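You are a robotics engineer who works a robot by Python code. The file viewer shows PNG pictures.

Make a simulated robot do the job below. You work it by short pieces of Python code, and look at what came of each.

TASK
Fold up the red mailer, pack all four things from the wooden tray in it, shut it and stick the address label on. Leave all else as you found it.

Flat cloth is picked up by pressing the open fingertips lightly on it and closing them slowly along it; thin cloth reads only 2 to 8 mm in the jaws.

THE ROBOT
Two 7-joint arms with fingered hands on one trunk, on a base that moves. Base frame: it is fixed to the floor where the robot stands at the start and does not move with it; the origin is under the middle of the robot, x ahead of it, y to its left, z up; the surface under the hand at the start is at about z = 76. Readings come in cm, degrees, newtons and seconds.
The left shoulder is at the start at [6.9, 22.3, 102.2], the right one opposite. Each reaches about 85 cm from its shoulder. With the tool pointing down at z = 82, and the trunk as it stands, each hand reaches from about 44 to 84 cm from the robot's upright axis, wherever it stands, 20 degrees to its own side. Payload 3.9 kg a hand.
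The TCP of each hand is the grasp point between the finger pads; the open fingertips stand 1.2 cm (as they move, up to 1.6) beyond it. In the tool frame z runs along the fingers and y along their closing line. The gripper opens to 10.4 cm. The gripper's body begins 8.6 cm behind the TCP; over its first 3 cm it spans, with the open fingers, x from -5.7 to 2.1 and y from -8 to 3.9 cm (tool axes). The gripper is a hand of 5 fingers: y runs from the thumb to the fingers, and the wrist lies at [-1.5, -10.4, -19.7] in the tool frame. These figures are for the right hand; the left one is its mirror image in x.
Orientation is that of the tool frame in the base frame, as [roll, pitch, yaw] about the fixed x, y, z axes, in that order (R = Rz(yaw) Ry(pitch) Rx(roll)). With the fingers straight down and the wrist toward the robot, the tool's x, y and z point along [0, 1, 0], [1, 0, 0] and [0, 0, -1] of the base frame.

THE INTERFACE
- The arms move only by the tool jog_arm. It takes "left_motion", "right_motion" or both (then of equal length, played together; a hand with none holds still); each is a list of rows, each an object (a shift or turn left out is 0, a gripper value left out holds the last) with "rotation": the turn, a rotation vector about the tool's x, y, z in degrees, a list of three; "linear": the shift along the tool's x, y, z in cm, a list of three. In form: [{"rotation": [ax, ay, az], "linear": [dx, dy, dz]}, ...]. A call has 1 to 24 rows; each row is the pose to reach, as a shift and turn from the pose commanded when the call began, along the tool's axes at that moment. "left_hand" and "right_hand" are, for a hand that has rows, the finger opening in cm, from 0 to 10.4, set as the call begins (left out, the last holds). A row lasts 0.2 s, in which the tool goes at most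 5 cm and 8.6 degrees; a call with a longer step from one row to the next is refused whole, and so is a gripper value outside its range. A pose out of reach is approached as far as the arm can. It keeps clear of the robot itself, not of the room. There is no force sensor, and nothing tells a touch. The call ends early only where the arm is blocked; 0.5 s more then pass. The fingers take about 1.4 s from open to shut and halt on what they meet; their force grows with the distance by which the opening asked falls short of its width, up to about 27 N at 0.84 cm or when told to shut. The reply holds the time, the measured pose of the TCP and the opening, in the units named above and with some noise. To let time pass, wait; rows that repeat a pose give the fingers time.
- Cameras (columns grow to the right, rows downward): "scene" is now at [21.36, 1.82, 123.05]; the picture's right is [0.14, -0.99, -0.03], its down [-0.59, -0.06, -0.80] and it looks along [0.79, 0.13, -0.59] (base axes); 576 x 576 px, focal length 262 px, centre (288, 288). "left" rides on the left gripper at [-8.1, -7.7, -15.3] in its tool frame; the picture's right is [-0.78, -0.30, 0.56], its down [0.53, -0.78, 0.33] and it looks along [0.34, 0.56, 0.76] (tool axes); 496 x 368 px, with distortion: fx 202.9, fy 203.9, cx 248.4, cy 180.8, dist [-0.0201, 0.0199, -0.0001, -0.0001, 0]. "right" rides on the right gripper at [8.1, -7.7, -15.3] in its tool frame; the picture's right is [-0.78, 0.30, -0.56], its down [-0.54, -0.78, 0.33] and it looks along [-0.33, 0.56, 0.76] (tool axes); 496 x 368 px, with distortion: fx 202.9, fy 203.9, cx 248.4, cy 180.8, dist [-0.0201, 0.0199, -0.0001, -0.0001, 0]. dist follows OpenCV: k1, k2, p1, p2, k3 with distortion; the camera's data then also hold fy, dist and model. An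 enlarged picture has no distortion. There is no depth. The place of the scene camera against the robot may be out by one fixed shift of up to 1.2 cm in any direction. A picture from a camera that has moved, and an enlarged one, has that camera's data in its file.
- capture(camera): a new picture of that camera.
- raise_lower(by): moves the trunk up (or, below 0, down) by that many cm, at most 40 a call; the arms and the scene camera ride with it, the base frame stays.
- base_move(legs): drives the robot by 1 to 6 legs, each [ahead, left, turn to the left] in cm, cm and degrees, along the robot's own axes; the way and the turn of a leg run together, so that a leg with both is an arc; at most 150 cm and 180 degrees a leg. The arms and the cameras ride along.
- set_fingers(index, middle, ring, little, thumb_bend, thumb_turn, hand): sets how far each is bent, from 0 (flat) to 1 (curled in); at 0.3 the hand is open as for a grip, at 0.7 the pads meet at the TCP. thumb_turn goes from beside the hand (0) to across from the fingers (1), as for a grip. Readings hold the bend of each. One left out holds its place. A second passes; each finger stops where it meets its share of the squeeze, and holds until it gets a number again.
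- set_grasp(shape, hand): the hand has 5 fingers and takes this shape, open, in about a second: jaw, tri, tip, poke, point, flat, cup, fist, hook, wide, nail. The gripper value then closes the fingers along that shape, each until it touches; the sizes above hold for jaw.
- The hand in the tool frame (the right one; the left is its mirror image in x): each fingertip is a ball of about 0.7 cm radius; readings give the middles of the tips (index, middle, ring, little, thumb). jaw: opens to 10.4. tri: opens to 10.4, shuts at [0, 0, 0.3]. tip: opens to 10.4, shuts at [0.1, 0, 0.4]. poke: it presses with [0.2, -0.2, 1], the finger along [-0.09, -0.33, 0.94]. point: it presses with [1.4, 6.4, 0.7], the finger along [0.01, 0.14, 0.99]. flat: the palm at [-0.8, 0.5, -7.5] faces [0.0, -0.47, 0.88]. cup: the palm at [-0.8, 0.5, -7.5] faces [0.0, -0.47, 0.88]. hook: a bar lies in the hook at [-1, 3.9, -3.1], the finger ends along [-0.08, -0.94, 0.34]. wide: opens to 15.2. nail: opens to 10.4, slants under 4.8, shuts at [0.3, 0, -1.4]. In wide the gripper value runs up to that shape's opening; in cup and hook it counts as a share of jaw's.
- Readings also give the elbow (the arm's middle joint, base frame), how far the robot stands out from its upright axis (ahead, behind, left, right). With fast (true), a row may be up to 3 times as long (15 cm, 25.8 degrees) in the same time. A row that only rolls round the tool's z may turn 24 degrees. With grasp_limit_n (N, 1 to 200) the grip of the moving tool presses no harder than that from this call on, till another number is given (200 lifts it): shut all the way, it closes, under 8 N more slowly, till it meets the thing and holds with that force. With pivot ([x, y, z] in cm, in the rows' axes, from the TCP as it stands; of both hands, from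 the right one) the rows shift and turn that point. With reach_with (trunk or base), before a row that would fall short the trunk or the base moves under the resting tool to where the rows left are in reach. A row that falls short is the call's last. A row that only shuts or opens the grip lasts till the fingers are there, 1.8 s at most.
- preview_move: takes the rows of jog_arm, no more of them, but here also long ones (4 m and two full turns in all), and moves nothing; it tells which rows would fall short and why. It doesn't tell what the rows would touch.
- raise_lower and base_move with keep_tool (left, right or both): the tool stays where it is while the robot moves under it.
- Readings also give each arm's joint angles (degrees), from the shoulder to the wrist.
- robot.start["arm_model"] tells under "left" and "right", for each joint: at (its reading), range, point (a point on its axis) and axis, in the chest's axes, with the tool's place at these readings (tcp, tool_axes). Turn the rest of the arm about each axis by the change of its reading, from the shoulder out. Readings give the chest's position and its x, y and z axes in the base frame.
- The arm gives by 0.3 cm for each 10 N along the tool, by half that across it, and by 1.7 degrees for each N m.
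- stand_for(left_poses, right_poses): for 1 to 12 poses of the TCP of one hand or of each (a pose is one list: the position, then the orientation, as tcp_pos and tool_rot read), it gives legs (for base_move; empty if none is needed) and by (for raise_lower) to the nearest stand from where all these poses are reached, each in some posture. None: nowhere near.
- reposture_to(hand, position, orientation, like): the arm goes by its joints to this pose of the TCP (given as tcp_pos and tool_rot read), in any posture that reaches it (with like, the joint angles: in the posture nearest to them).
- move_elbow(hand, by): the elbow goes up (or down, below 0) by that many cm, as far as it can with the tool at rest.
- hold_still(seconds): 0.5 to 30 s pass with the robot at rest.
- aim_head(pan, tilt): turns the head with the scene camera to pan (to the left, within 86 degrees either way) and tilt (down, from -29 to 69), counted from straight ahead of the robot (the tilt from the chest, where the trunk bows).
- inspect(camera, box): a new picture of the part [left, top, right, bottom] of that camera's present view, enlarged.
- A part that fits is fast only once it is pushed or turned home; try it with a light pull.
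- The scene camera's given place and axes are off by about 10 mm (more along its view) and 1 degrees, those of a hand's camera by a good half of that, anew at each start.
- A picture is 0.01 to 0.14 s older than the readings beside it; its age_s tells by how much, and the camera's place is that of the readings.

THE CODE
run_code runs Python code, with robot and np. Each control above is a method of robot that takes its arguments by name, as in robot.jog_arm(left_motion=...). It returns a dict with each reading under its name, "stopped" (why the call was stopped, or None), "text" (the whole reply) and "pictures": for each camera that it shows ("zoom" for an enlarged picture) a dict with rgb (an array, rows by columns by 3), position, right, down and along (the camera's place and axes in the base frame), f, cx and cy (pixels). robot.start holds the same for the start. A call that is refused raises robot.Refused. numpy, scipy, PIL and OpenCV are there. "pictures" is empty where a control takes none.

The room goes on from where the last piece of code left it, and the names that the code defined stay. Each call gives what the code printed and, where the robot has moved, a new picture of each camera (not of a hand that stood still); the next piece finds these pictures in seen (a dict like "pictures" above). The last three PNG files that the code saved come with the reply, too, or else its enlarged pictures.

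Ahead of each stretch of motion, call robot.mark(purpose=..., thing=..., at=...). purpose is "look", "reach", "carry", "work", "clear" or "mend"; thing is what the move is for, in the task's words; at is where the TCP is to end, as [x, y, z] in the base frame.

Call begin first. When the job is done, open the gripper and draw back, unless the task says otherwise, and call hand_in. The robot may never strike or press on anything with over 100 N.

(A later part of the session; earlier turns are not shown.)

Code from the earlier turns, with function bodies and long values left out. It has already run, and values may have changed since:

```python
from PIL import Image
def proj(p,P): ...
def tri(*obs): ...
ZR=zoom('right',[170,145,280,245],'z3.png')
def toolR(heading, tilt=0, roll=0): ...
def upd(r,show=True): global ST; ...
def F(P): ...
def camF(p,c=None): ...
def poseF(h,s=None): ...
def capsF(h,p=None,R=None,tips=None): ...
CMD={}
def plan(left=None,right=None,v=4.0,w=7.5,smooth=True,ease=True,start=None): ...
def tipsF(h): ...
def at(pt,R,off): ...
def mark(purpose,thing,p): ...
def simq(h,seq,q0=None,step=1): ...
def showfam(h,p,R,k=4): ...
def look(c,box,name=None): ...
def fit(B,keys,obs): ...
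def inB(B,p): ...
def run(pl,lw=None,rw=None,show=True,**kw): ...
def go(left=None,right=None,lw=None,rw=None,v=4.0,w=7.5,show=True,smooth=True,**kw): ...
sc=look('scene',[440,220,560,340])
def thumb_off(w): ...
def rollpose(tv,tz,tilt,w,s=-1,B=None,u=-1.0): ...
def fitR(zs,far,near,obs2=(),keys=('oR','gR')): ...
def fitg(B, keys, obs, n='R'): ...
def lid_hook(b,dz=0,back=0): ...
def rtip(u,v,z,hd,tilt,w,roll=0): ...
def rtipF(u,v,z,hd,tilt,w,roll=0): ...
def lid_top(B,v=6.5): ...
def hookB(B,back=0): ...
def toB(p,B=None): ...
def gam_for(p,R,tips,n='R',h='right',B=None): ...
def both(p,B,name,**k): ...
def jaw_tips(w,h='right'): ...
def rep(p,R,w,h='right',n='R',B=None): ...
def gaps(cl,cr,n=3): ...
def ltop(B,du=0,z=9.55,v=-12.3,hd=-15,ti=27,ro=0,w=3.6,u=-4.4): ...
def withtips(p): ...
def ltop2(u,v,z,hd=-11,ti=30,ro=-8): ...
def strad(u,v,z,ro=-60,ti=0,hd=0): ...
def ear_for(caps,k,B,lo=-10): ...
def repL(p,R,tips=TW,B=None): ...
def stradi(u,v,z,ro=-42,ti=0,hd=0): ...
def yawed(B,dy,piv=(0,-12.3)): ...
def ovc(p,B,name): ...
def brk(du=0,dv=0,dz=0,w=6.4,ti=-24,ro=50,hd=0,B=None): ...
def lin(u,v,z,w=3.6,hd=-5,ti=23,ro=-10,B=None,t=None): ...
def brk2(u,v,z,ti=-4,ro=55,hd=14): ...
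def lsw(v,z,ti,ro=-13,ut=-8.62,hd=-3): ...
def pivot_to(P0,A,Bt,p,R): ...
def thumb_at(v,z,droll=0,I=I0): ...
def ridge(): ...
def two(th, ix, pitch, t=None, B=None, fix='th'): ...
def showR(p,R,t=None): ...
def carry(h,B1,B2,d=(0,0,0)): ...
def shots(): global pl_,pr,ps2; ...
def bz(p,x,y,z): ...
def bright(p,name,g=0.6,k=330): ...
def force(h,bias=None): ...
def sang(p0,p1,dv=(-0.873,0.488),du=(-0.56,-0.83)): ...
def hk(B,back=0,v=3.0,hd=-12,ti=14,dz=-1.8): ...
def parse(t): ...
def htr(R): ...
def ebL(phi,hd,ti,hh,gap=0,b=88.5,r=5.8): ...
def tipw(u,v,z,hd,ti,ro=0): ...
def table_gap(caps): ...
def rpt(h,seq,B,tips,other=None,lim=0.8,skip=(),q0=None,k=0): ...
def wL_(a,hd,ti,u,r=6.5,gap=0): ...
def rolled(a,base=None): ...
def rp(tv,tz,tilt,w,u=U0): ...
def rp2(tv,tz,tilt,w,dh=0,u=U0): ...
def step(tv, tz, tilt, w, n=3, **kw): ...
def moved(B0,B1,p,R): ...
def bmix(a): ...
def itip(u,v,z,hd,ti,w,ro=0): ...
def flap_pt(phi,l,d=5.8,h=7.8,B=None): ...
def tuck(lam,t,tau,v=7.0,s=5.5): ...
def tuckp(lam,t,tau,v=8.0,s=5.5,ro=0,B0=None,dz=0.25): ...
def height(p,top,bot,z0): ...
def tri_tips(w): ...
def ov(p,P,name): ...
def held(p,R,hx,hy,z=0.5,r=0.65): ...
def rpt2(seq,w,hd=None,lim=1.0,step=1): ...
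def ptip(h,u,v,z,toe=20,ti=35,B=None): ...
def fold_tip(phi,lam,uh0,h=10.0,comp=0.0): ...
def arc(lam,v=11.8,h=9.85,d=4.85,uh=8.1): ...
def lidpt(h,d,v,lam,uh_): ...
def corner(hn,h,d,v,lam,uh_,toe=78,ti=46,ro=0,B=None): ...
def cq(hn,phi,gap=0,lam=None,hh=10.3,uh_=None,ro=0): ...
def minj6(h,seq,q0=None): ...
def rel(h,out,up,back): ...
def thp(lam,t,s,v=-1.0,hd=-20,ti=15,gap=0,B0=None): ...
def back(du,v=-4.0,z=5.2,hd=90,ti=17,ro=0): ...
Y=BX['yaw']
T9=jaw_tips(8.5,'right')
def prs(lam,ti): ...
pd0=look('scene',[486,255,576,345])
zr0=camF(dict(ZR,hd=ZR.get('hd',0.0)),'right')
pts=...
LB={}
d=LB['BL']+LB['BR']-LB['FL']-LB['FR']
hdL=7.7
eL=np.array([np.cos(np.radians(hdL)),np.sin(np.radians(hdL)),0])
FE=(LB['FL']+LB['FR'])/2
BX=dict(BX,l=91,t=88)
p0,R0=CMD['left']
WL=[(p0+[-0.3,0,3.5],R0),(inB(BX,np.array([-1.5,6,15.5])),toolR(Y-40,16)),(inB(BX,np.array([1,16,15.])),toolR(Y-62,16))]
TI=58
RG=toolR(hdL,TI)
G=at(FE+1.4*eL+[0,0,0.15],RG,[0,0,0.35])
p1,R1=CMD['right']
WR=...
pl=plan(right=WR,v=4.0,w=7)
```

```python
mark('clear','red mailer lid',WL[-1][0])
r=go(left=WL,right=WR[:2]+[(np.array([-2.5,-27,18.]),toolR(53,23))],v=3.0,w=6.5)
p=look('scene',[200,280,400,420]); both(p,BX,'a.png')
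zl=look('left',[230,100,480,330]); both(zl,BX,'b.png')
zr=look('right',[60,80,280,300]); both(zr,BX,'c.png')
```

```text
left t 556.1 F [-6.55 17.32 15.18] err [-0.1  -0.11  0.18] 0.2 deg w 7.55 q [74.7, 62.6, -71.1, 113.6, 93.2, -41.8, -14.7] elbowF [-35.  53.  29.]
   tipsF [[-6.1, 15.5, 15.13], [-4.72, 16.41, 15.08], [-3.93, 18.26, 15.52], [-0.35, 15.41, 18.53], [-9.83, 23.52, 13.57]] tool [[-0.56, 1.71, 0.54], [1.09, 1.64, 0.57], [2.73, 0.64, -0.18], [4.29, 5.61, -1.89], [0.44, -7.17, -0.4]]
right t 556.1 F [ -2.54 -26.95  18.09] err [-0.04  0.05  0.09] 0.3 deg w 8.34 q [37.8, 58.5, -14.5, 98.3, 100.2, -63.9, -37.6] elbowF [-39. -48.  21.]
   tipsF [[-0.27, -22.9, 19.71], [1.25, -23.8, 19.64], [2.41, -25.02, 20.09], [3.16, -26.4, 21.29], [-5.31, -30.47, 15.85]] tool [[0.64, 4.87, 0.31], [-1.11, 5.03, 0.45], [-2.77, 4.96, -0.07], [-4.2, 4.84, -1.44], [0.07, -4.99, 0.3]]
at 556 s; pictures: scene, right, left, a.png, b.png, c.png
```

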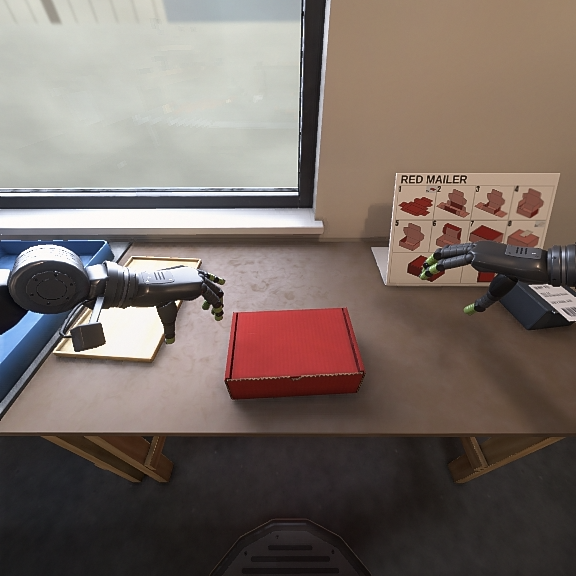

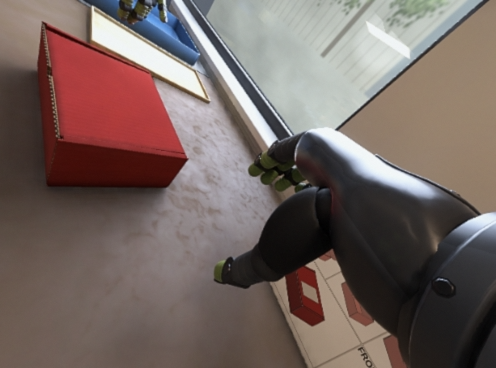

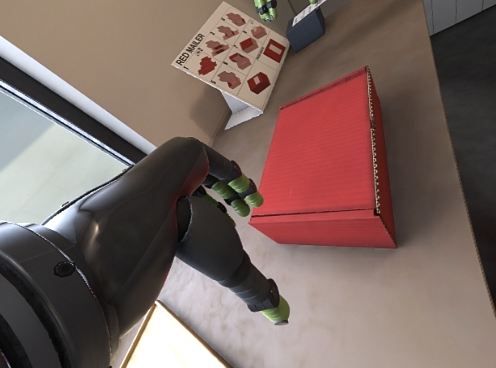

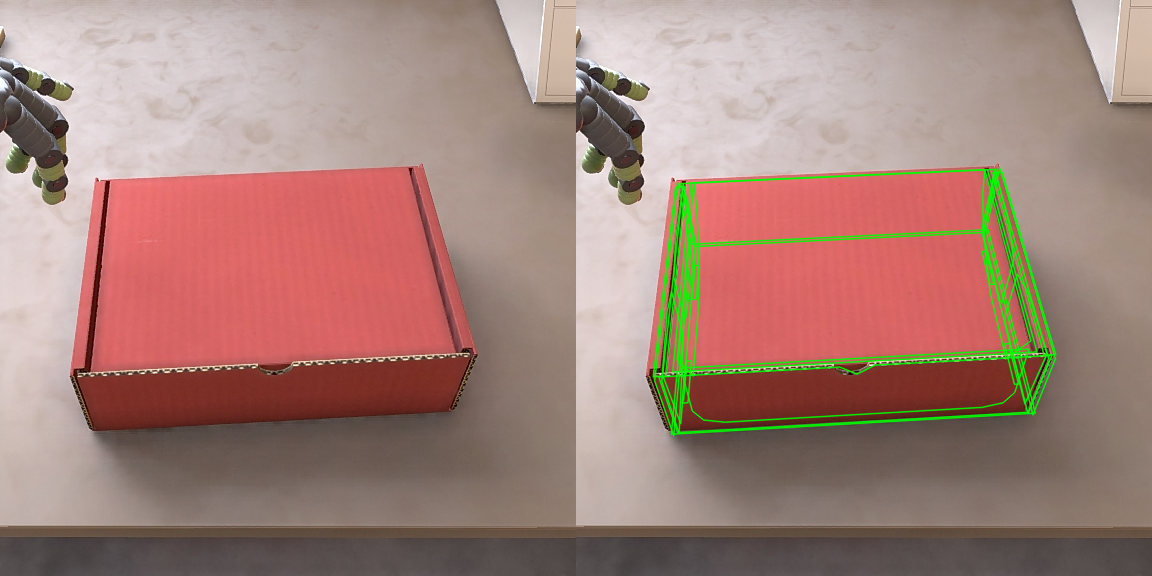

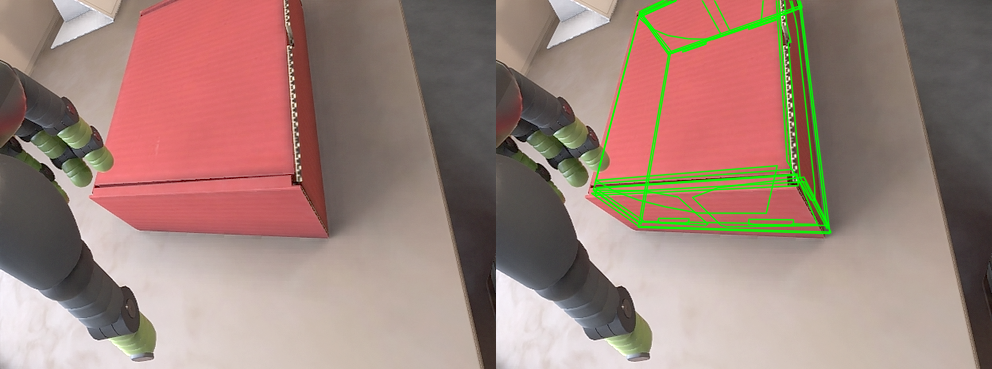

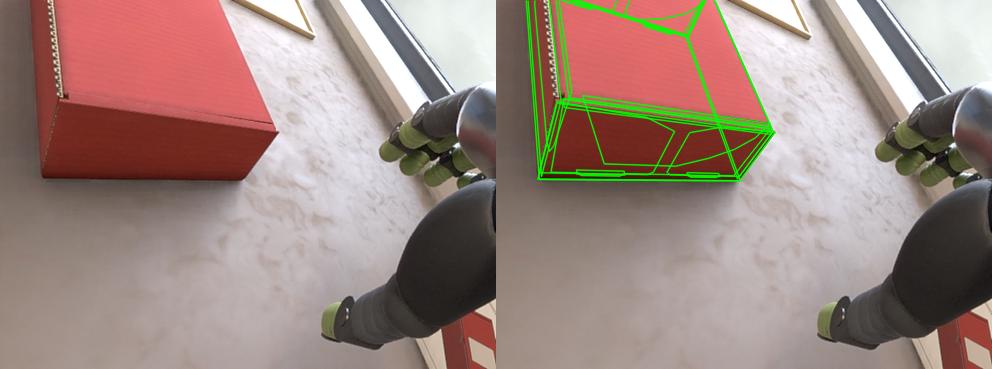

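```python
mark('reach','address label',G[0])
r=robot.set_grasp(shape='tri',hand='right'); upd(r,False)
WR2=[(np.array([-6,-39,17.5]),toolR(35,30)),(np.array([-8.5,-56,13.]),toolR(15,49)),(G[0]-5.5*eL+[0,0,0.8],RG)]
pl=plan(right=WR2,v=4.0,w=7); print(minj6('right',pl['right']))
r=go(right=WR2,rw=2.8,v=4.0,w=7)
zr=look('right',[120,60,400,300]); Image.fromarray(bright(zr)['rgb'] if isinstance(bright(zr),dict) else bright(zr)).save('a.png')
pd1=look('scene',[486,255,576,345]); Image.fromarray(pd1['rgb']).save('b.png')
```

```text
(np.float64(-49.0), np.float64(14.0), array([ 14.,  43.,  38.,  54., 122., -58., -93.]), np.float64(0.02), array([-45., -43.,  12.]), np.float64(101.0))
right t 560.0 F [ -4.64 -62.32   8.44] err [0.25 0.3  0.  ] 0.2 deg w 2.9 q [15.0, 41.1, 40.8, 54.1, 118.2, -59.4, -92.4] elbowF [-45. -43.  12.]
   tipsF [[-3.42, -61.24, 9.89], [-3.11, -63.0, 10.05], [-9.27, -65.51, 10.71], [-9.77, -66.7, 11.06], [-5.56, -62.39, 6.33]] tool [[0.91, 1.95, 0.38], [-0.88, 2.12, 0.35], [-2.53, -0.71, -5.47], [-3.64, -0.76, -6.21], [0.04, -2.28, 0.33]]
Traceback (most recent call last):
  File "code326", line 6, in <module>
    zr=look('right',[120,60,400,300]); Image.fromarray(bright(zr)['rgb'] if isinstance(bright(zr),dict) else bright(zr)).save('a.png')
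                                                                                       ~~~~~~^^^^
TypeError: bright() missing 1 required positional argument: 'name'
at 560 s; pictures: scene, right, 1130_zoom.png
```

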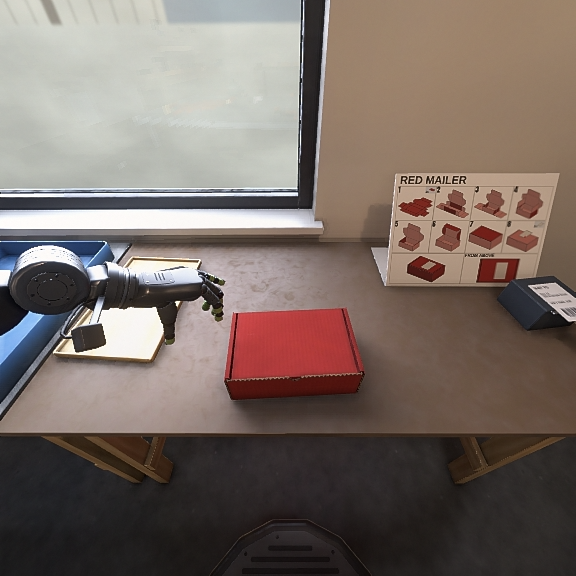

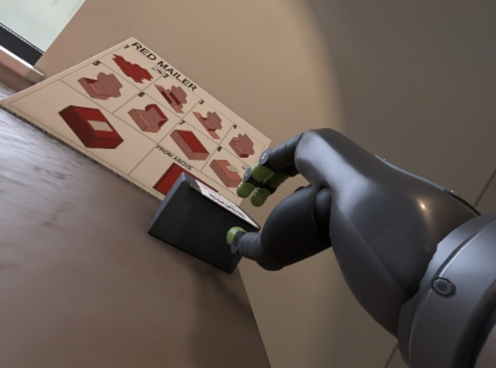

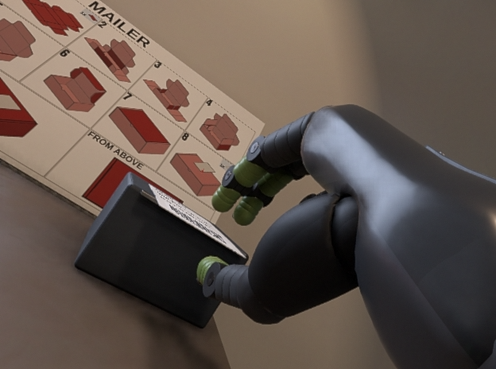

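```python
zr=look('right',[180,160,280,250]); bright(zr,'a.png')
print({k:proj(zr,v)[0].round() .tolist() for k,v in LB.items()})
print([proj(zr,t)[0].round().tolist() for t in tipsF('right')])
ov(zr,list(LB.values())+list(tipsF('right')),'b.png')
```

```text
{'BL': [110.0, 75.0], 'BR': [267.0, 165.0], 'FL': [140.0, 130.0], 'FR': [372.0, 272.0], 'plateFL': [92.0, 99.0], 'plateBL': [92.0, 93.0], 'plateFR': [370.0, 265.0], 'footFL': [-82.0, 292.0], 'topFL': [65.0, 83.0]}
[[308.0, 125.0], [369.0, 159.0], [597.0, 254.0], [675.0, 280.0], [277.0, 311.0]]
at 560 s; pictures: a.png, b.png
```

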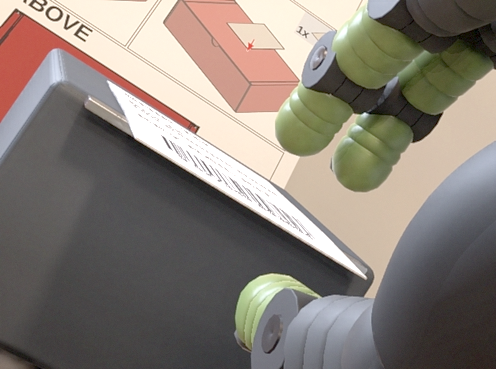

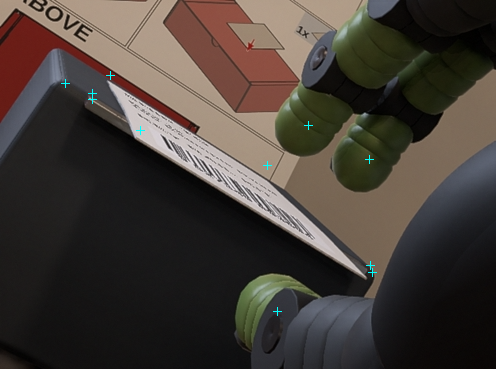

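```python
for k,px in (('FL',(133,138)),('FR',(367,279)),('BL',(107,81)),('plateFL',(85,106))):
    X,e=tri((zr,*px),*[o for o in pts[k] if o[0] is not zr0]); X2,e2=tri((zr,*px),*pts[k]); print(k,X.round(2),e,X2.round(2),e2); LB[k]=X2
FE=(LB['FL']+LB['FR'])/2; print(FE)
G=at(FE+1.45*eL+[0,0,0.12],RG,[0,0,0.35]); print(G[0]); 
for w_ in (2.8,0):
    tp=[G[0]+RG@t for t in tri_tips(w_)]; print([(round(float((t-FE)@eL),2),round(float(t[2]-FE[2]),2)) for t in (tp[0],tp[4])])
print('plate at',(LB['plateFL']-FE)@eL)
```

```text
FL [ -0.97 -58.3    7.36] [0.15, 0.08, 0.06] [ -0.99 -58.29   7.37] [0.14, 0.09, 0.07, 0.02]
FR [  0.17 -65.95   7.35] [0.08, 0.08] [  0.07 -65.9    7.37] [0.08, 0.09, 0.05]
BL [ 10.4  -56.84   7.42] [0.13, 0.07, 0.08] [ 10.35 -56.81   7.43] [0.13, 0.07, 0.1, 0.05]
plateFL [  1.35 -56.87   7.17] [0.17, 0.08, 0.09] [  1.29 -56.86   7.17] [0.17, 0.1, 0.1, 0.09]
[ -0.4561749  -62.09403582   7.36818019]
[  0.68661024 -61.93952521   7.67365193]
[(2.59, 1.86), (0.25, -1.7)]
[(1.85, 0.67), (0.99, -0.51)]
plate at 2.4365908113974086
at 560 s; pictures: none, as the robot has not moved
```

```python
G=at(FE+1.45*eL+[0,-0.25,0.12],RG,[0,0,0.35])
mark('reach','address label',G[0])
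r=go(right=[(G[0]-2.0*eL+[0,0,0.1],RG),G],v=1.5)
print([(round(float((t-FE)@eL),2),round(float(t[2]-FE[2]),2)) for t in tipsF('right')])
zr=look('right',[170,130,300,260]); bright(zr,'a.png')
```

```text
right t 561.8 F [  0.64 -62.19   7.8 ] err [-0.05  0.    0.12] 0.1 deg w 2.91 q [28.5, 41.8, 34.3, 40.8, 115.1, -59.7, -98.2] elbowF [-40. -43.  14.]
   tipsF [[1.87, -61.11, 9.25], [2.17, -62.87, 9.4], [-3.99, -65.37, 10.1], [-4.48, -66.56, 10.45], [-0.29, -62.27, 5.69]] tool [[0.91, 1.95, 0.38], [-0.88, 2.12, 0.35], [-2.53, -0.71, -5.47], [-3.64, -0.76, -6.21], [0.04, -2.28, 0.33]]
[(2.43, 1.88), (2.5, 2.04), (-3.94, 2.73), (-4.59, 3.08), (0.14, -1.68)]
at 562 s; pictures: scene, right, a.png
```

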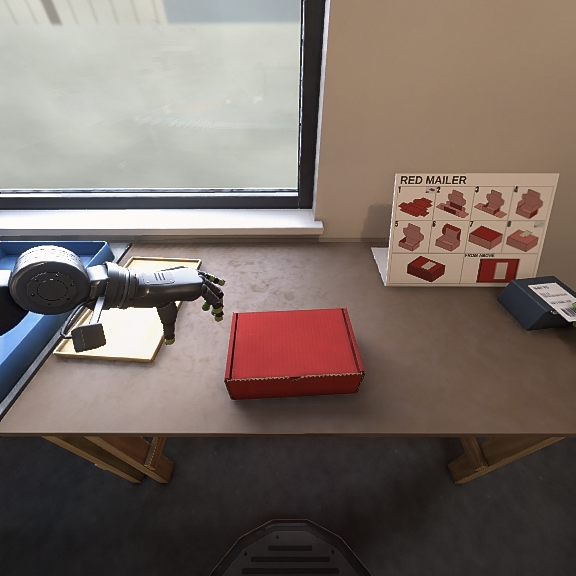

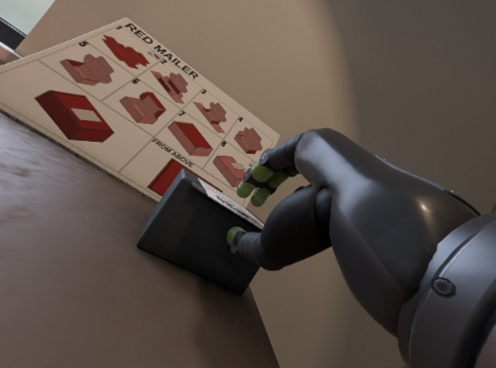

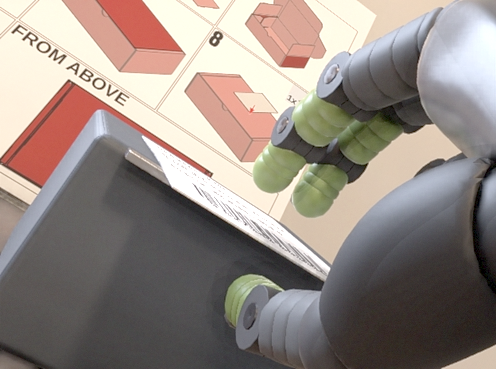

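```python
G=(G[0]+0.25*eL,RG)
r=run({'right':[G]},rw=0,grasp_limit_n=12)
print([(round(float((t-FE)@eL),2),round(float(t[2]-FE[2]),2)) for t in tipsF('right')], ST['right_fingertips'])
zr=look('right',[170,130,300,260]); bright(zr,'a.png')
pd1=look('scene',[486,255,576,345]); bright(pd1,'b.png')
```

```text
right t 562.4 F [  0.97 -62.04   7.77] err [0.03 0.12 0.09] 0.1 deg w 1.92 q [29.3, 41.8, 34.1, 40.2, 114.9, -59.7, -98.5] elbowF [-39. -43.  14.]
   tipsF [[2.02, -60.99, 8.83], [2.2, -62.81, 8.78], [-3.66, -65.22, 10.07], [-4.16, -66.41, 10.42], [0.22, -62.13, 6.16]] tool [[0.9, 1.53, 0.44], [-0.93, 1.46, 0.41], [-2.53, -0.71, -5.47], [-3.64, -0.76, -6.21], [0.01, -1.76, 0.22]]
[(2.6, 1.46), (2.54, 1.42), (-3.59, 2.7), (-4.25, 3.05), (0.67, -1.21)] [[0.9, 1.53, 0.44], [-0.93, 1.46, 0.41], [-2.53, -0.71, -5.47], [-3.64, -0.76, -6.21], [0.01, -1.76, 0.22]]
at 563 s; pictures: scene, right, a.png, b.png
```

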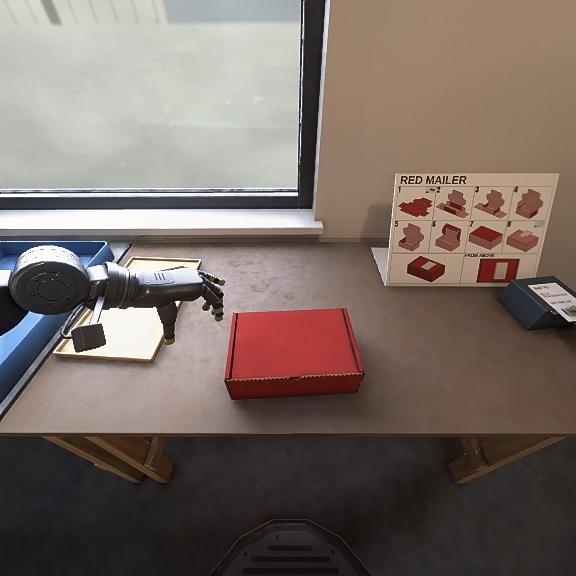

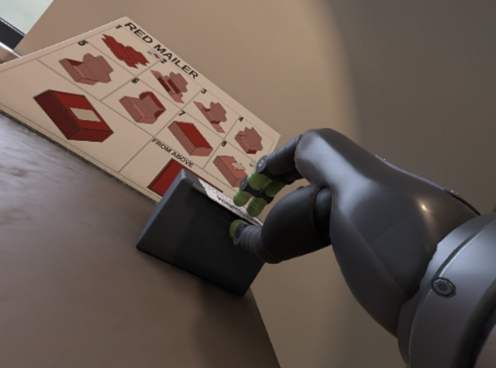

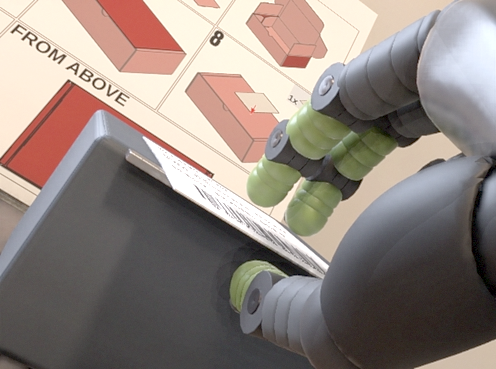

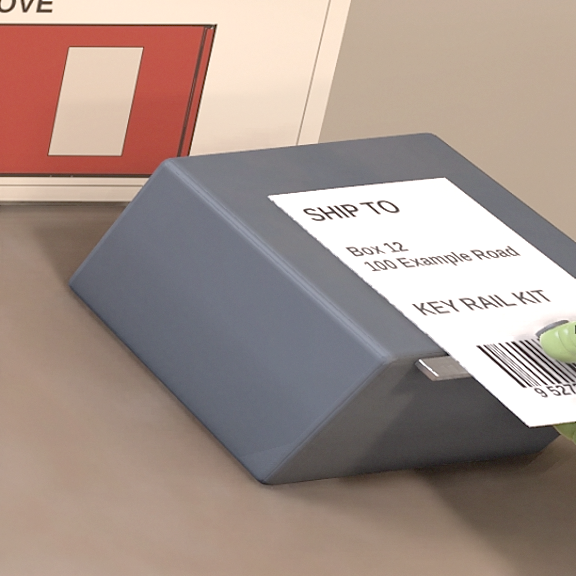

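```python
r=run({'right':[G]},rw=0)
print([(round(float((t-FE)@eL),2),round(float(t[2]-FE[2]),2)) for t in tipsF('right')], ST['right_fingertips'])
zr=look('right',[170,130,300,260]); bright(zr,'a.png')
pd1=look('scene',[486,255,576,345]); Image.fromarray(pd1['rgb']).save('b.png')
```

```text
right t 563.7 F [  1.02 -62.07   7.92] err [0.09 0.08 0.24] 0.3 deg w 0.19 q [29.4, 41.9, 34.2, 40.1, 115.1, -59.9, -98.6] elbowF [-39. -43.  14.]
   tipsF [[1.58, -61.06, 8.16], [1.8, -62.83, 8.18], [-3.99, -65.3, 10.43], [-4.4, -66.42, 10.58], [0.81, -62.13, 7.25]] tool [[0.93, 0.57, 0.46], [-0.85, 0.58, 0.43], [-2.52, -0.7, -5.92], [-3.57, -0.87, -6.47], [-0.03, -0.68, 0.16]]
[(2.16, 0.79), (2.14, 0.82), (-3.93, 3.06), (-4.49, 3.21), (1.24, -0.11)] [[0.93, 0.57, 0.46], [-0.85, 0.58, 0.43], [-2.52, -0.7, -5.92], [-3.57, -0.87, -6.47], [-0.03, -0.68, 0.16]]
at 564 s; pictures: scene, right, a.png, b.png
```

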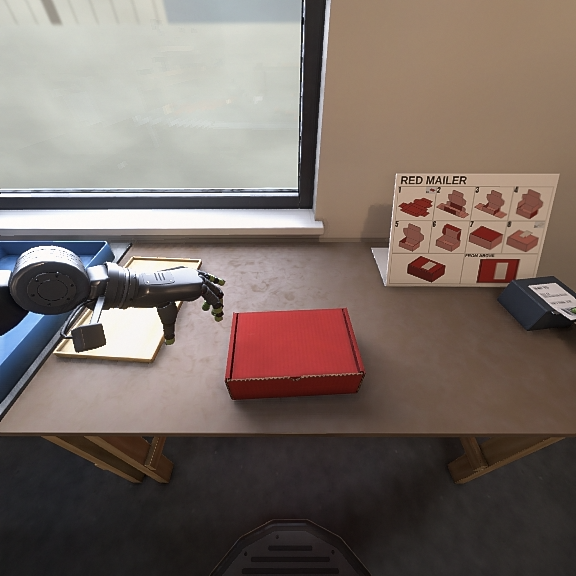

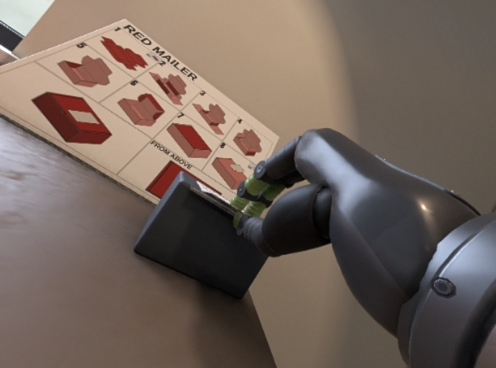

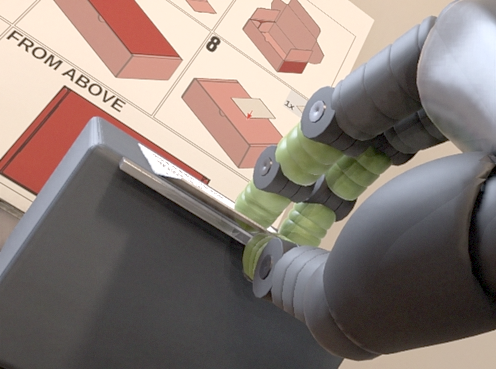

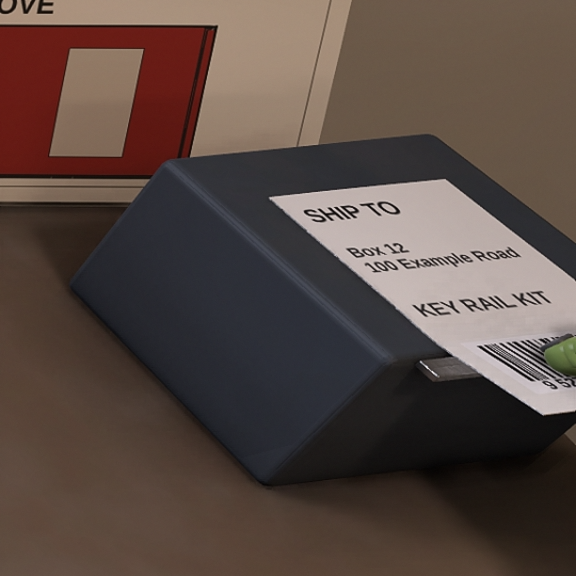

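```python
mark('carry','address label',inB(BX,np.array([-3.5,-1.9,12.0])))
r=go(right=[(G[0]+0.4*eL+[0,0,2.8],RG)],v=0.8)
zr=look('right',[150,130,300,280]); bright(zr,'a.png')
pd1=look('scene',[486,255,576,345]); Image.fromarray(pd1['rgb']).save('b.png')
```

```text
right t 565.9 F [  1.37 -61.99  10.51] err [0.04 0.11 0.03] 0.2 deg w 0.07 q [27.2, 43.3, 31.8, 46.7, 115.9, -56.2, -92.6] elbowF [-40. -43.  14.]
   tipsF [[1.76, -61.2, 10.67], [1.91, -62.82, 10.58], [-4.03, -65.23, 13.48], [-4.38, -66.5, 13.71], [1.15, -62.05, 9.84]] tool [[0.74, 0.4, 0.33], [-0.89, 0.29, 0.32], [-2.47, -0.55, -6.49], [-3.68, -0.63, -7.05], [-0.03, -0.68, 0.16]]
at 566 s; pictures: scene, right, a.png, b.png
```

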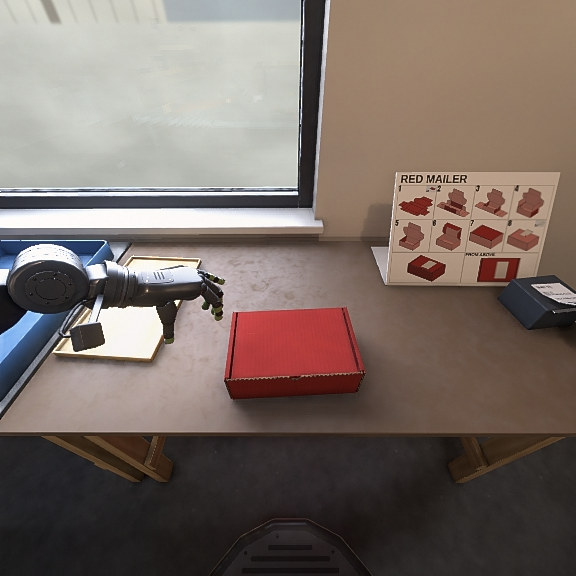

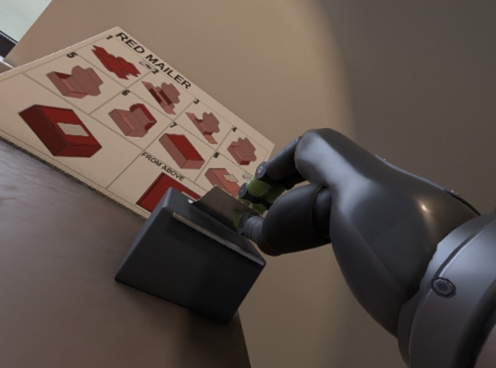

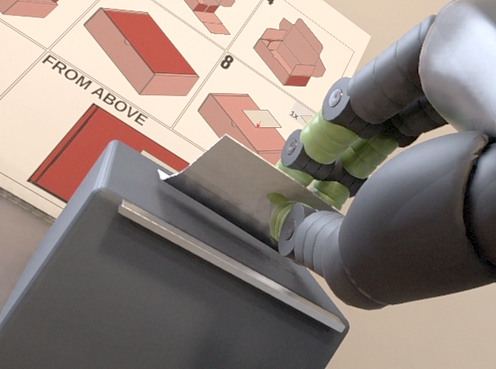

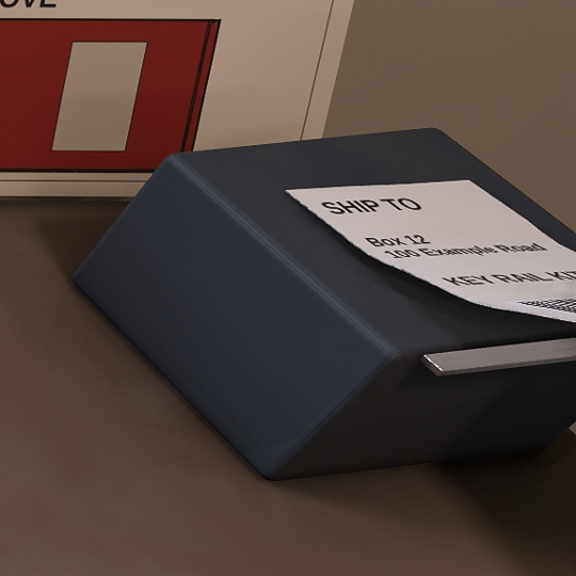

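```python
WC=[(G[0]-0.5*eL+[0,0,8.5],RG),(np.array([-3.5,-52,21.]),toolR(hdL,52)),(np.array([-7,-38,22.]),toolR(6,44))]
PLACE=at(inB(BX,np.array([-3.5,-1.9,18.])),toolR(Y,55),[0,0,0.35])
rest=[(np.array([-9,-22,21.5]),toolR(5,42)),PLACE]
pl=plan(right=WC+rest,v=3,w=6)
for (p_,R_),(q,e,el) in zip(pl['right'],simq('right',pl['right'])): print(p_.round(1),q.round(0),el.round(0),round(e,2))
```

```text
[  1.2 -62.2  12.2] [ 27.  44.  31.  49. 115. -55. -90.] [-41. -44.  14.] 0.0
[  0.7 -62.2  15. ] [ 25.  46.  31.  55. 115. -53. -84.] [-42. -44.  14.] 0.0
[ -0.1 -61.6  17.5] [ 20.  48.  32.  62. 113. -50. -77.] [-43. -45.  15.] 0.0
[ -1.1 -59.4  18.9] [ 13.  48.  33.  72. 111. -46. -68.] [-46. -46.  14.] 0.0
[ -2.  -56.8  19.9] [  7.  49.  33.  81. 108. -41. -61.] [-48. -46.  14.] 0.0
[ -2.8 -54.2  20.6] [  1.  50.  34.  90. 105. -37. -53.] [-50. -46.  14.] 0.0
[ -3.6 -51.6  21.1] [ -4.  51.  35.  97. 100. -33. -44.] [-52. -47.  15.] 0.01
[ -4.4 -48.9  21.4] [-11.  53.  35. 104.  92. -28. -32.] [-54. -47.  16.] 0.01
[ -5.2 -46.1  21.6] [-15.  55.  36. 111.  81. -25. -18.] [-55. -48.  18.] 0.02
[ -5.9 -43.4  21.8] [-16.  55.  36. 117.  68. -27.  -5.] [-56. -48.  17.] 0.0
[ -6.5 -40.6  22. ] [-14.  53.  34. 122.  58. -33.   5.] [-55. -47.  16.] 0.01
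[ -7.  -37.8  22. ] [-11.  51.  31. 128.  50. -39.  11.] [-55. -46.  15.] 0.0
[ -7.5 -35.   22. ] [ -8.  48.  28. 132.  43. -43.  16.] [-54. -45.  14.] 0.0
[ -7.9 -32.2  21.9] [ -5.  46.  23. 136.  37. -48.  20.] [-53. -44.  13.] 0.0
[ -8.3 -29.4  21.8] [ -1.  44.  18. 140.  31. -53.  24.] [-51. -43.  11.] 0.0
[ -8.6 -26.6  21.7] [  2.  44.  11. 142.  24. -56.  29.] [-50. -44.  12.] 0.39
[ -8.9 -23.8  21.6] [  6.  51.   1. 142.  18. -55.  41.] [-48. -46.  14.] 1.5
[ -9.1 -21.   21.4] [ 14.  53. -11. 142.  10. -58.  48.] [-46. -46.  15.] 2.39
[ -9.3 -18.2  21.2] [ 16.  44. -17. 142.   1. -61.  46.] [-44. -43.  12.] 2.99
[ -9.5 -15.3  20.9] [ 13.  27. -19. 142.  -9. -62.  34.] [-45. -35.   6.] 3.07
[ -9.7 -12.5  20.5] [  8.  11. -20. 142. -18. -59.  22.] [-47. -26.   3.] 2.53
[-9.8 -9.7 20. ] [  3.   0. -22. 142. -24. -55.  14.] [-50. -20.   2.] 1.54
[-10.   -7.   19.5] [  0.  -4. -26. 142. -29. -52.  13.] [-52. -17.   2.] 0.23
[-10.1  -4.2  19. ] [ -2.  -7. -31. 139. -36. -47.  15.] [-53. -15.   2.] 0.0
[-10.1  -2.   18.5] [ -5. -10. -33. 136. -43. -43.  17.] [-55. -13.   3.] 0.0
[-10.2  -0.7  18.2] [ -6. -12. -34. 134. -46. -40.  19.] [-55. -12.   3.] 0.0
at 566 s; pictures: none, as the robot has not moved
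```

```python
for ti,uu in ((40,1),(34,1),(40,3),(30,0)):
    WC=[(G[0]-0.3*eL+[0,0,8.0],RG),(np.array([uu-0.5,-52,20.5]),toolR(hdL,(ti+58)/2)),(np.array([uu,-38,21.5]),toolR(6,ti+2)),(np.array([uu,-20,22.]),toolR(5,ti)),(np.array([uu-4,-7,21.]),toolR(4,ti+4)),PLACE]
    pl=plan(right=WC,v=3,w=6); print(ti,uu,minj6('right',pl['right']))
```

```text
40 1 (np.float64(-24.0), np.float64(16.0), array([ 13.,   9., -49., 134., -52., -64.,  44.]), np.float64(0.01), array([-45., -24.,   3.]), np.float64(134.0))
34 1 (np.float64(-26.0), np.float64(15.0), array([ 24.,  17., -59., 134., -51., -75.,  54.]), np.float64(0.02), array([-39., -28.,   5.]), np.float64(134.0))
40 3 (np.float64(-24.0), np.float64(16.0), array([ 12.,   8., -49., 134., -52., -63.,  44.]), np.float64(0.01), array([-45., -24.,   2.]), np.float64(134.0))
30 0 (np.float64(-28.0), np.float64(15.0), array([ 32.,  21., -66., 134., -49., -82.,  60.]), np.float64(0.01), array([-36., -30.,   7.]), np.float64(135.0))
at 566 s; pictures: none, as the robot has not moved
```

```python
ti,uu=36,1
WC=[(G[0]-0.3*eL+[0,0,8.0],RG),(np.array([uu-0.5,-52,20.5]),toolR(hdL,47)),(np.array([uu,-38,22]),toolR(6,ti+2)),(np.array([uu-0.5,-22,22.5]),toolR(5,ti)),(np.array([uu-3,-12,22.5]),toolR(4,ti+6))]
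r=go(right=WC,v=3,w=5)
zr=look('right',[130,110,330,310]); bright(zr,'a.png')
ps=look('scene',[290,210,450,370]); Image.fromarray(ps['rgb']).save('b.png')
zl=look('left',[230,0,420,140]); bright(zl,'c.png')
```

```text
right t 571.4 F [ -1.96 -11.95  22.48] err [ 0.04  0.05 -0.02] 0.4 deg w 0.0 q [33.3, 25.0, -27.8, 133.9, -4.2, -76.9, 35.8] elbowF [-35. -33.   9.]
   tipsF [[-1.55, -11.11, 22.45], [-1.44, -12.72, 22.52], [-6.43, -14.84, 27.08], [-6.81, -15.94, 27.38], [-2.45, -11.97, 21.81]] tool [[0.8, 0.34, 0.33], [-0.81, 0.37, 0.28], [-2.58, -0.42, -6.53], [-3.65, -0.57, -7.06], [0.01, -0.81, 0.17]]
at 571 s; pictures: scene, right, a.png, b.png, c.png
```

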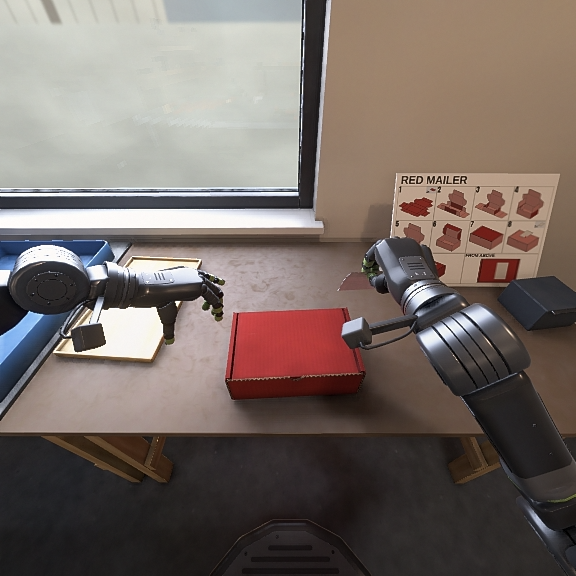

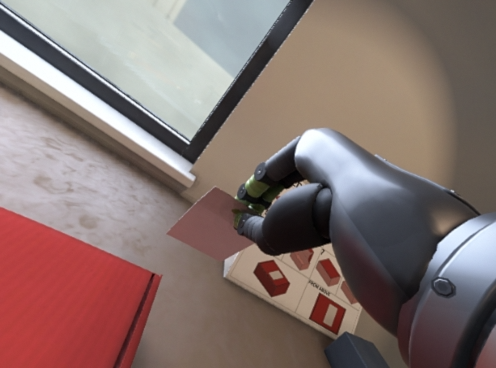

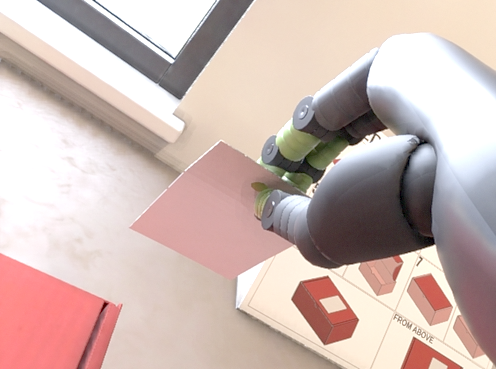

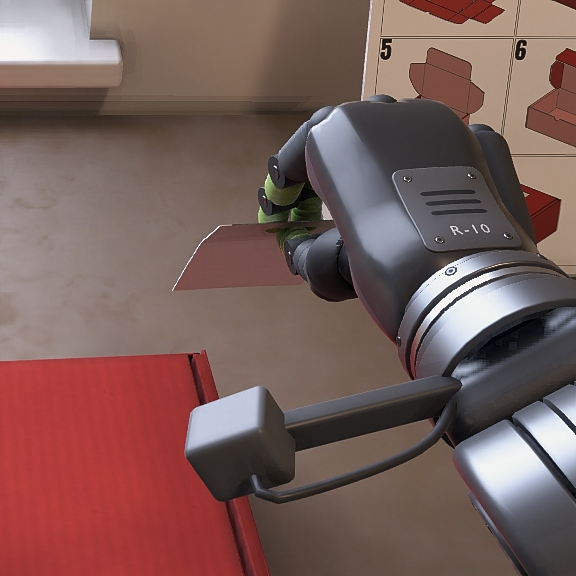

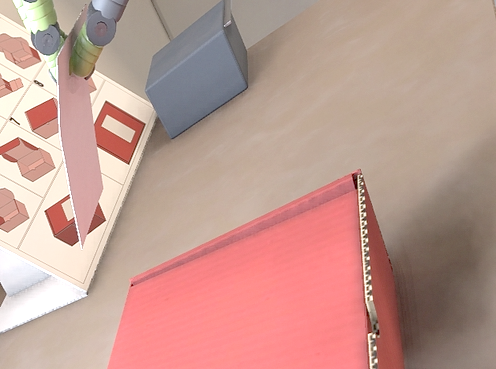

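```python
pR_,RR_=poseF('right'); LT={}
for k,o in {'farL':[(zr,129,228),(ps,172,291),(zl,83,246)],'nearL':[(zr,221,140),(ps,220,225)],'farR':[(zr,232,280),(zl,104,220)],'k1':[(zr,184,171),(ps,203,239),(zl,58,60)]}.items():
    X,e=tri(*o); LT[k]=RR_.T@(X-pR_); print(k,X.round(2),e,'rel',(X-pR_).round(2),'tool',LT[k].round(2))
print(np.linalg.norm(LT['farL']-LT['nearL']),np.linalg.norm(LT['farL']-LT['farR']))
p=look('scene',[200,280,400,420]); 
BX=fit(dict(BX),['u','v','yaw'],[(p,'f',(-7.95,12.25,0),(97,430)),(p,'f',(-7.95,-12.25,0),(450,410)),(p,'f',(-16.05,12.25,0),(79,375)),(p,'f',(-16.05,-12.25,0),(470,355))]); both(p,BX,'a.png')
```

```text
farL [ 2.27 -7.68 13.68] [0.07, 0.04, 0.08] rel [ 4.24  4.27 -8.79] tool [ 3.99 -2.46  9.57]
nearL [-3.08 -7.96 23.28] [0.06, 0.06] rel [-1.11  3.98  0.8 ] tool [ 4.05 -0.07 -1.16]
farR [  5.59 -16.68  11.14] [0.44, 0.44] rel [  7.56  -4.73 -11.33] tool [-5.22 -2.18 13.26]
k1 [-3.71 -7.26 22.64] [1.05, 0.25, 0.82] rel [-1.75  4.69  0.17] tool [ 4.8  -0.93 -1.07]
10.9899983499963 9.92104429058473
fit {'u': -6.06, 'v': 1.72, 'yaw': 3.28} res [0.07 0.13 0.02 0.06]
at 571 s; pictures: a.png
```

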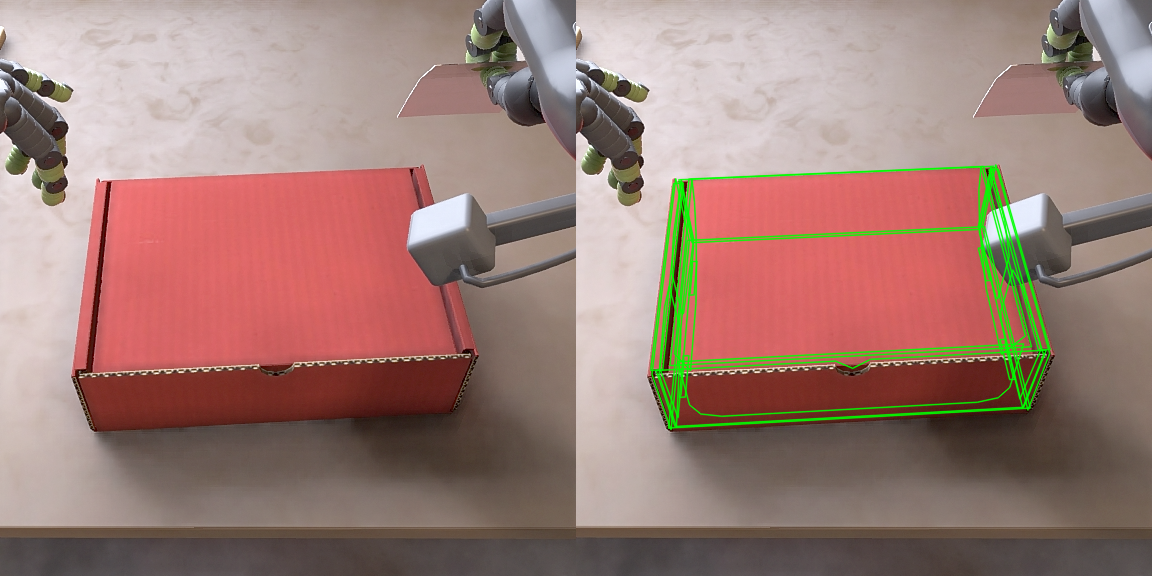

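```python
BX=dict(BX,u=-6.2,v=1.68,yaw=3.3,l=92); Y=BX['yaw']
FAR=np.array([0.22,-3.1,9.35])
Rp=toolR(Y,62); HOV=at(inB(BX,np.array([5.7,-1.9,8.25+2.3])),Rp,FAR); print(HOV[0].round(1))
wp=[(np.array([-5.5,-5.0,21.]),toolR(Y,50)),HOV]
pl=plan(right=wp,v=2.5,w=5); print(minj6('right',pl['right']))
mark('carry','address label',HOV[0]-[1.5,0,6])
r=go(right=wp,v=2.5,w=5)
zr=look('right',[130,110,330,310]); bright(zr,'a.png')
ps=look('scene',[230,260,370,400]); Image.fromarray(ps['rgb']).save('b.png')
zl=look('left',[240,40,420,220]); bright(zl,'c.png')
```

```text
[-7.2 -0.5 17.7]
(np.float64(-57.0), np.float64(10.0), array([ 16.,  13., -50., 126., -60., -57.,  58.]), np.float64(0.0), array([-43., -26.,   3.]), np.float64(136.0))
right t 573.4 F [-7.09 -0.45 17.6 ] err [ 0.09  0.05 -0.08] 0.5 deg w 0.0 q [16.6, 13.6, -50.6, 126.8, -60.1, -58.0, 58.0] elbowF [-43. -26.   4.]
   tipsF [[-6.68, 0.37, 17.74], [-6.62, -1.23, 17.79], [-12.91, -3.31, 20.31], [-13.39, -4.41, 20.44], [-7.32, -0.45, 16.8]] tool [[0.8, 0.34, 0.33], [-0.81, 0.37, 0.28], [-2.58, -0.42, -6.53], [-3.65, -0.57, -7.06], [0.01, -0.81, 0.17]]
at 573 s; pictures: scene, right, a.png, b.png, c.png
```

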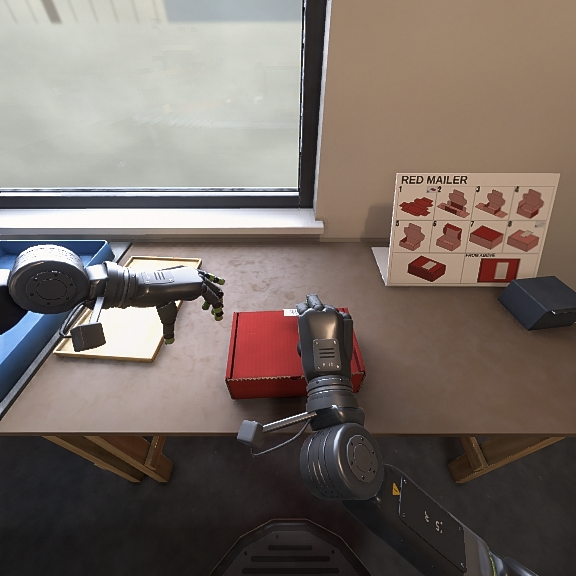

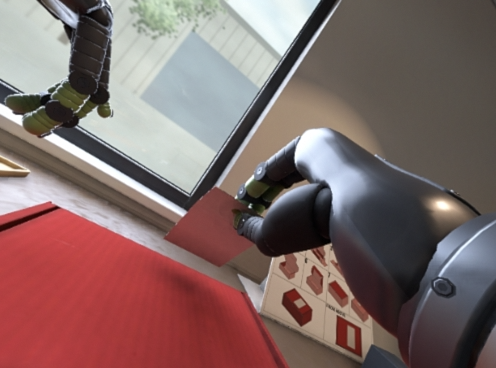

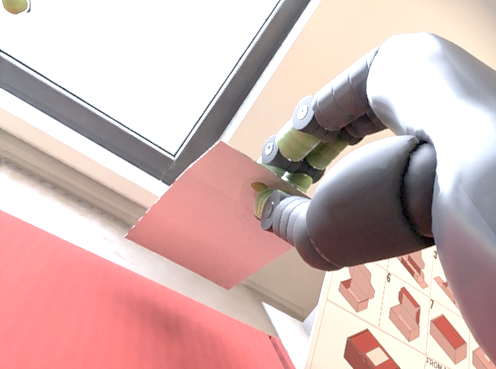

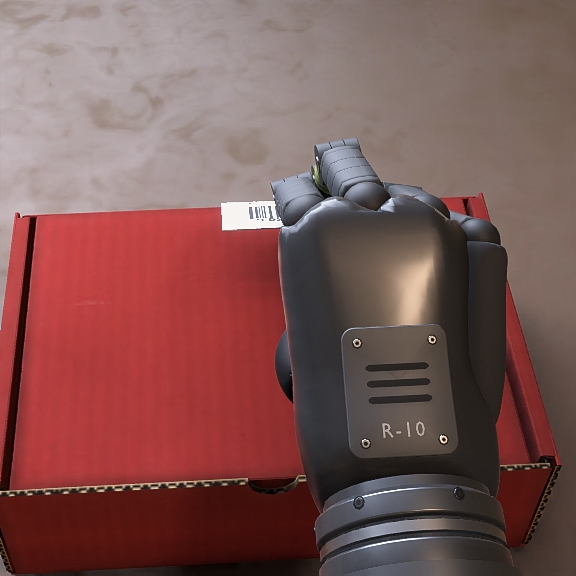

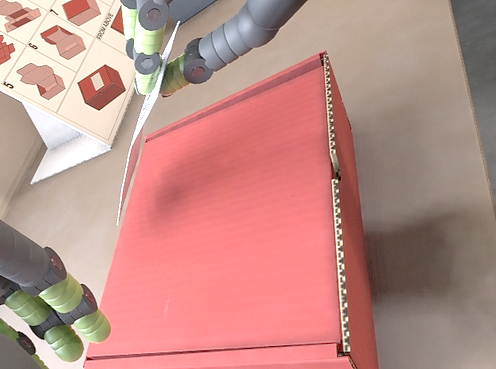

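```python
pR_,RR_=poseF('right')
for k,o in {'farL':[(zr,124,236),(zl,118,224)],'nearL':[(zr,221,140),(ps,223,230),(zl,161,58)],'nearL2':[(zr,221,140),(ps,223,230)],'farR':[(zr,228,289),(zl,143,131)]}.items():
    X,e=tri(*o); LT[k]=RR_.T@(X-pR_); print(k,'box',toB(X).round(2),e,'tool',LT[k].round(2))
both(zl,BX,'a.png')
```

```text
farL box [ 6.05  1.72 10.56] [0.07, 0.07] tool [ 3.88 -2.87  9.51]
nearL box [-2.88  1.81 18.97] [0.85, 0.09, 0.86] tool [ 3.86  0.33 -2.34]
nearL2 box [-2.16  1.9  18.19] [0.03, 0.03] tool [ 3.96 -0.02 -1.33]
farR box [ 4.01 -5.31 11.88] [0.9, 0.9] tool [-3.17 -2.68  7.14]
at 573 s; pictures: a.png
```

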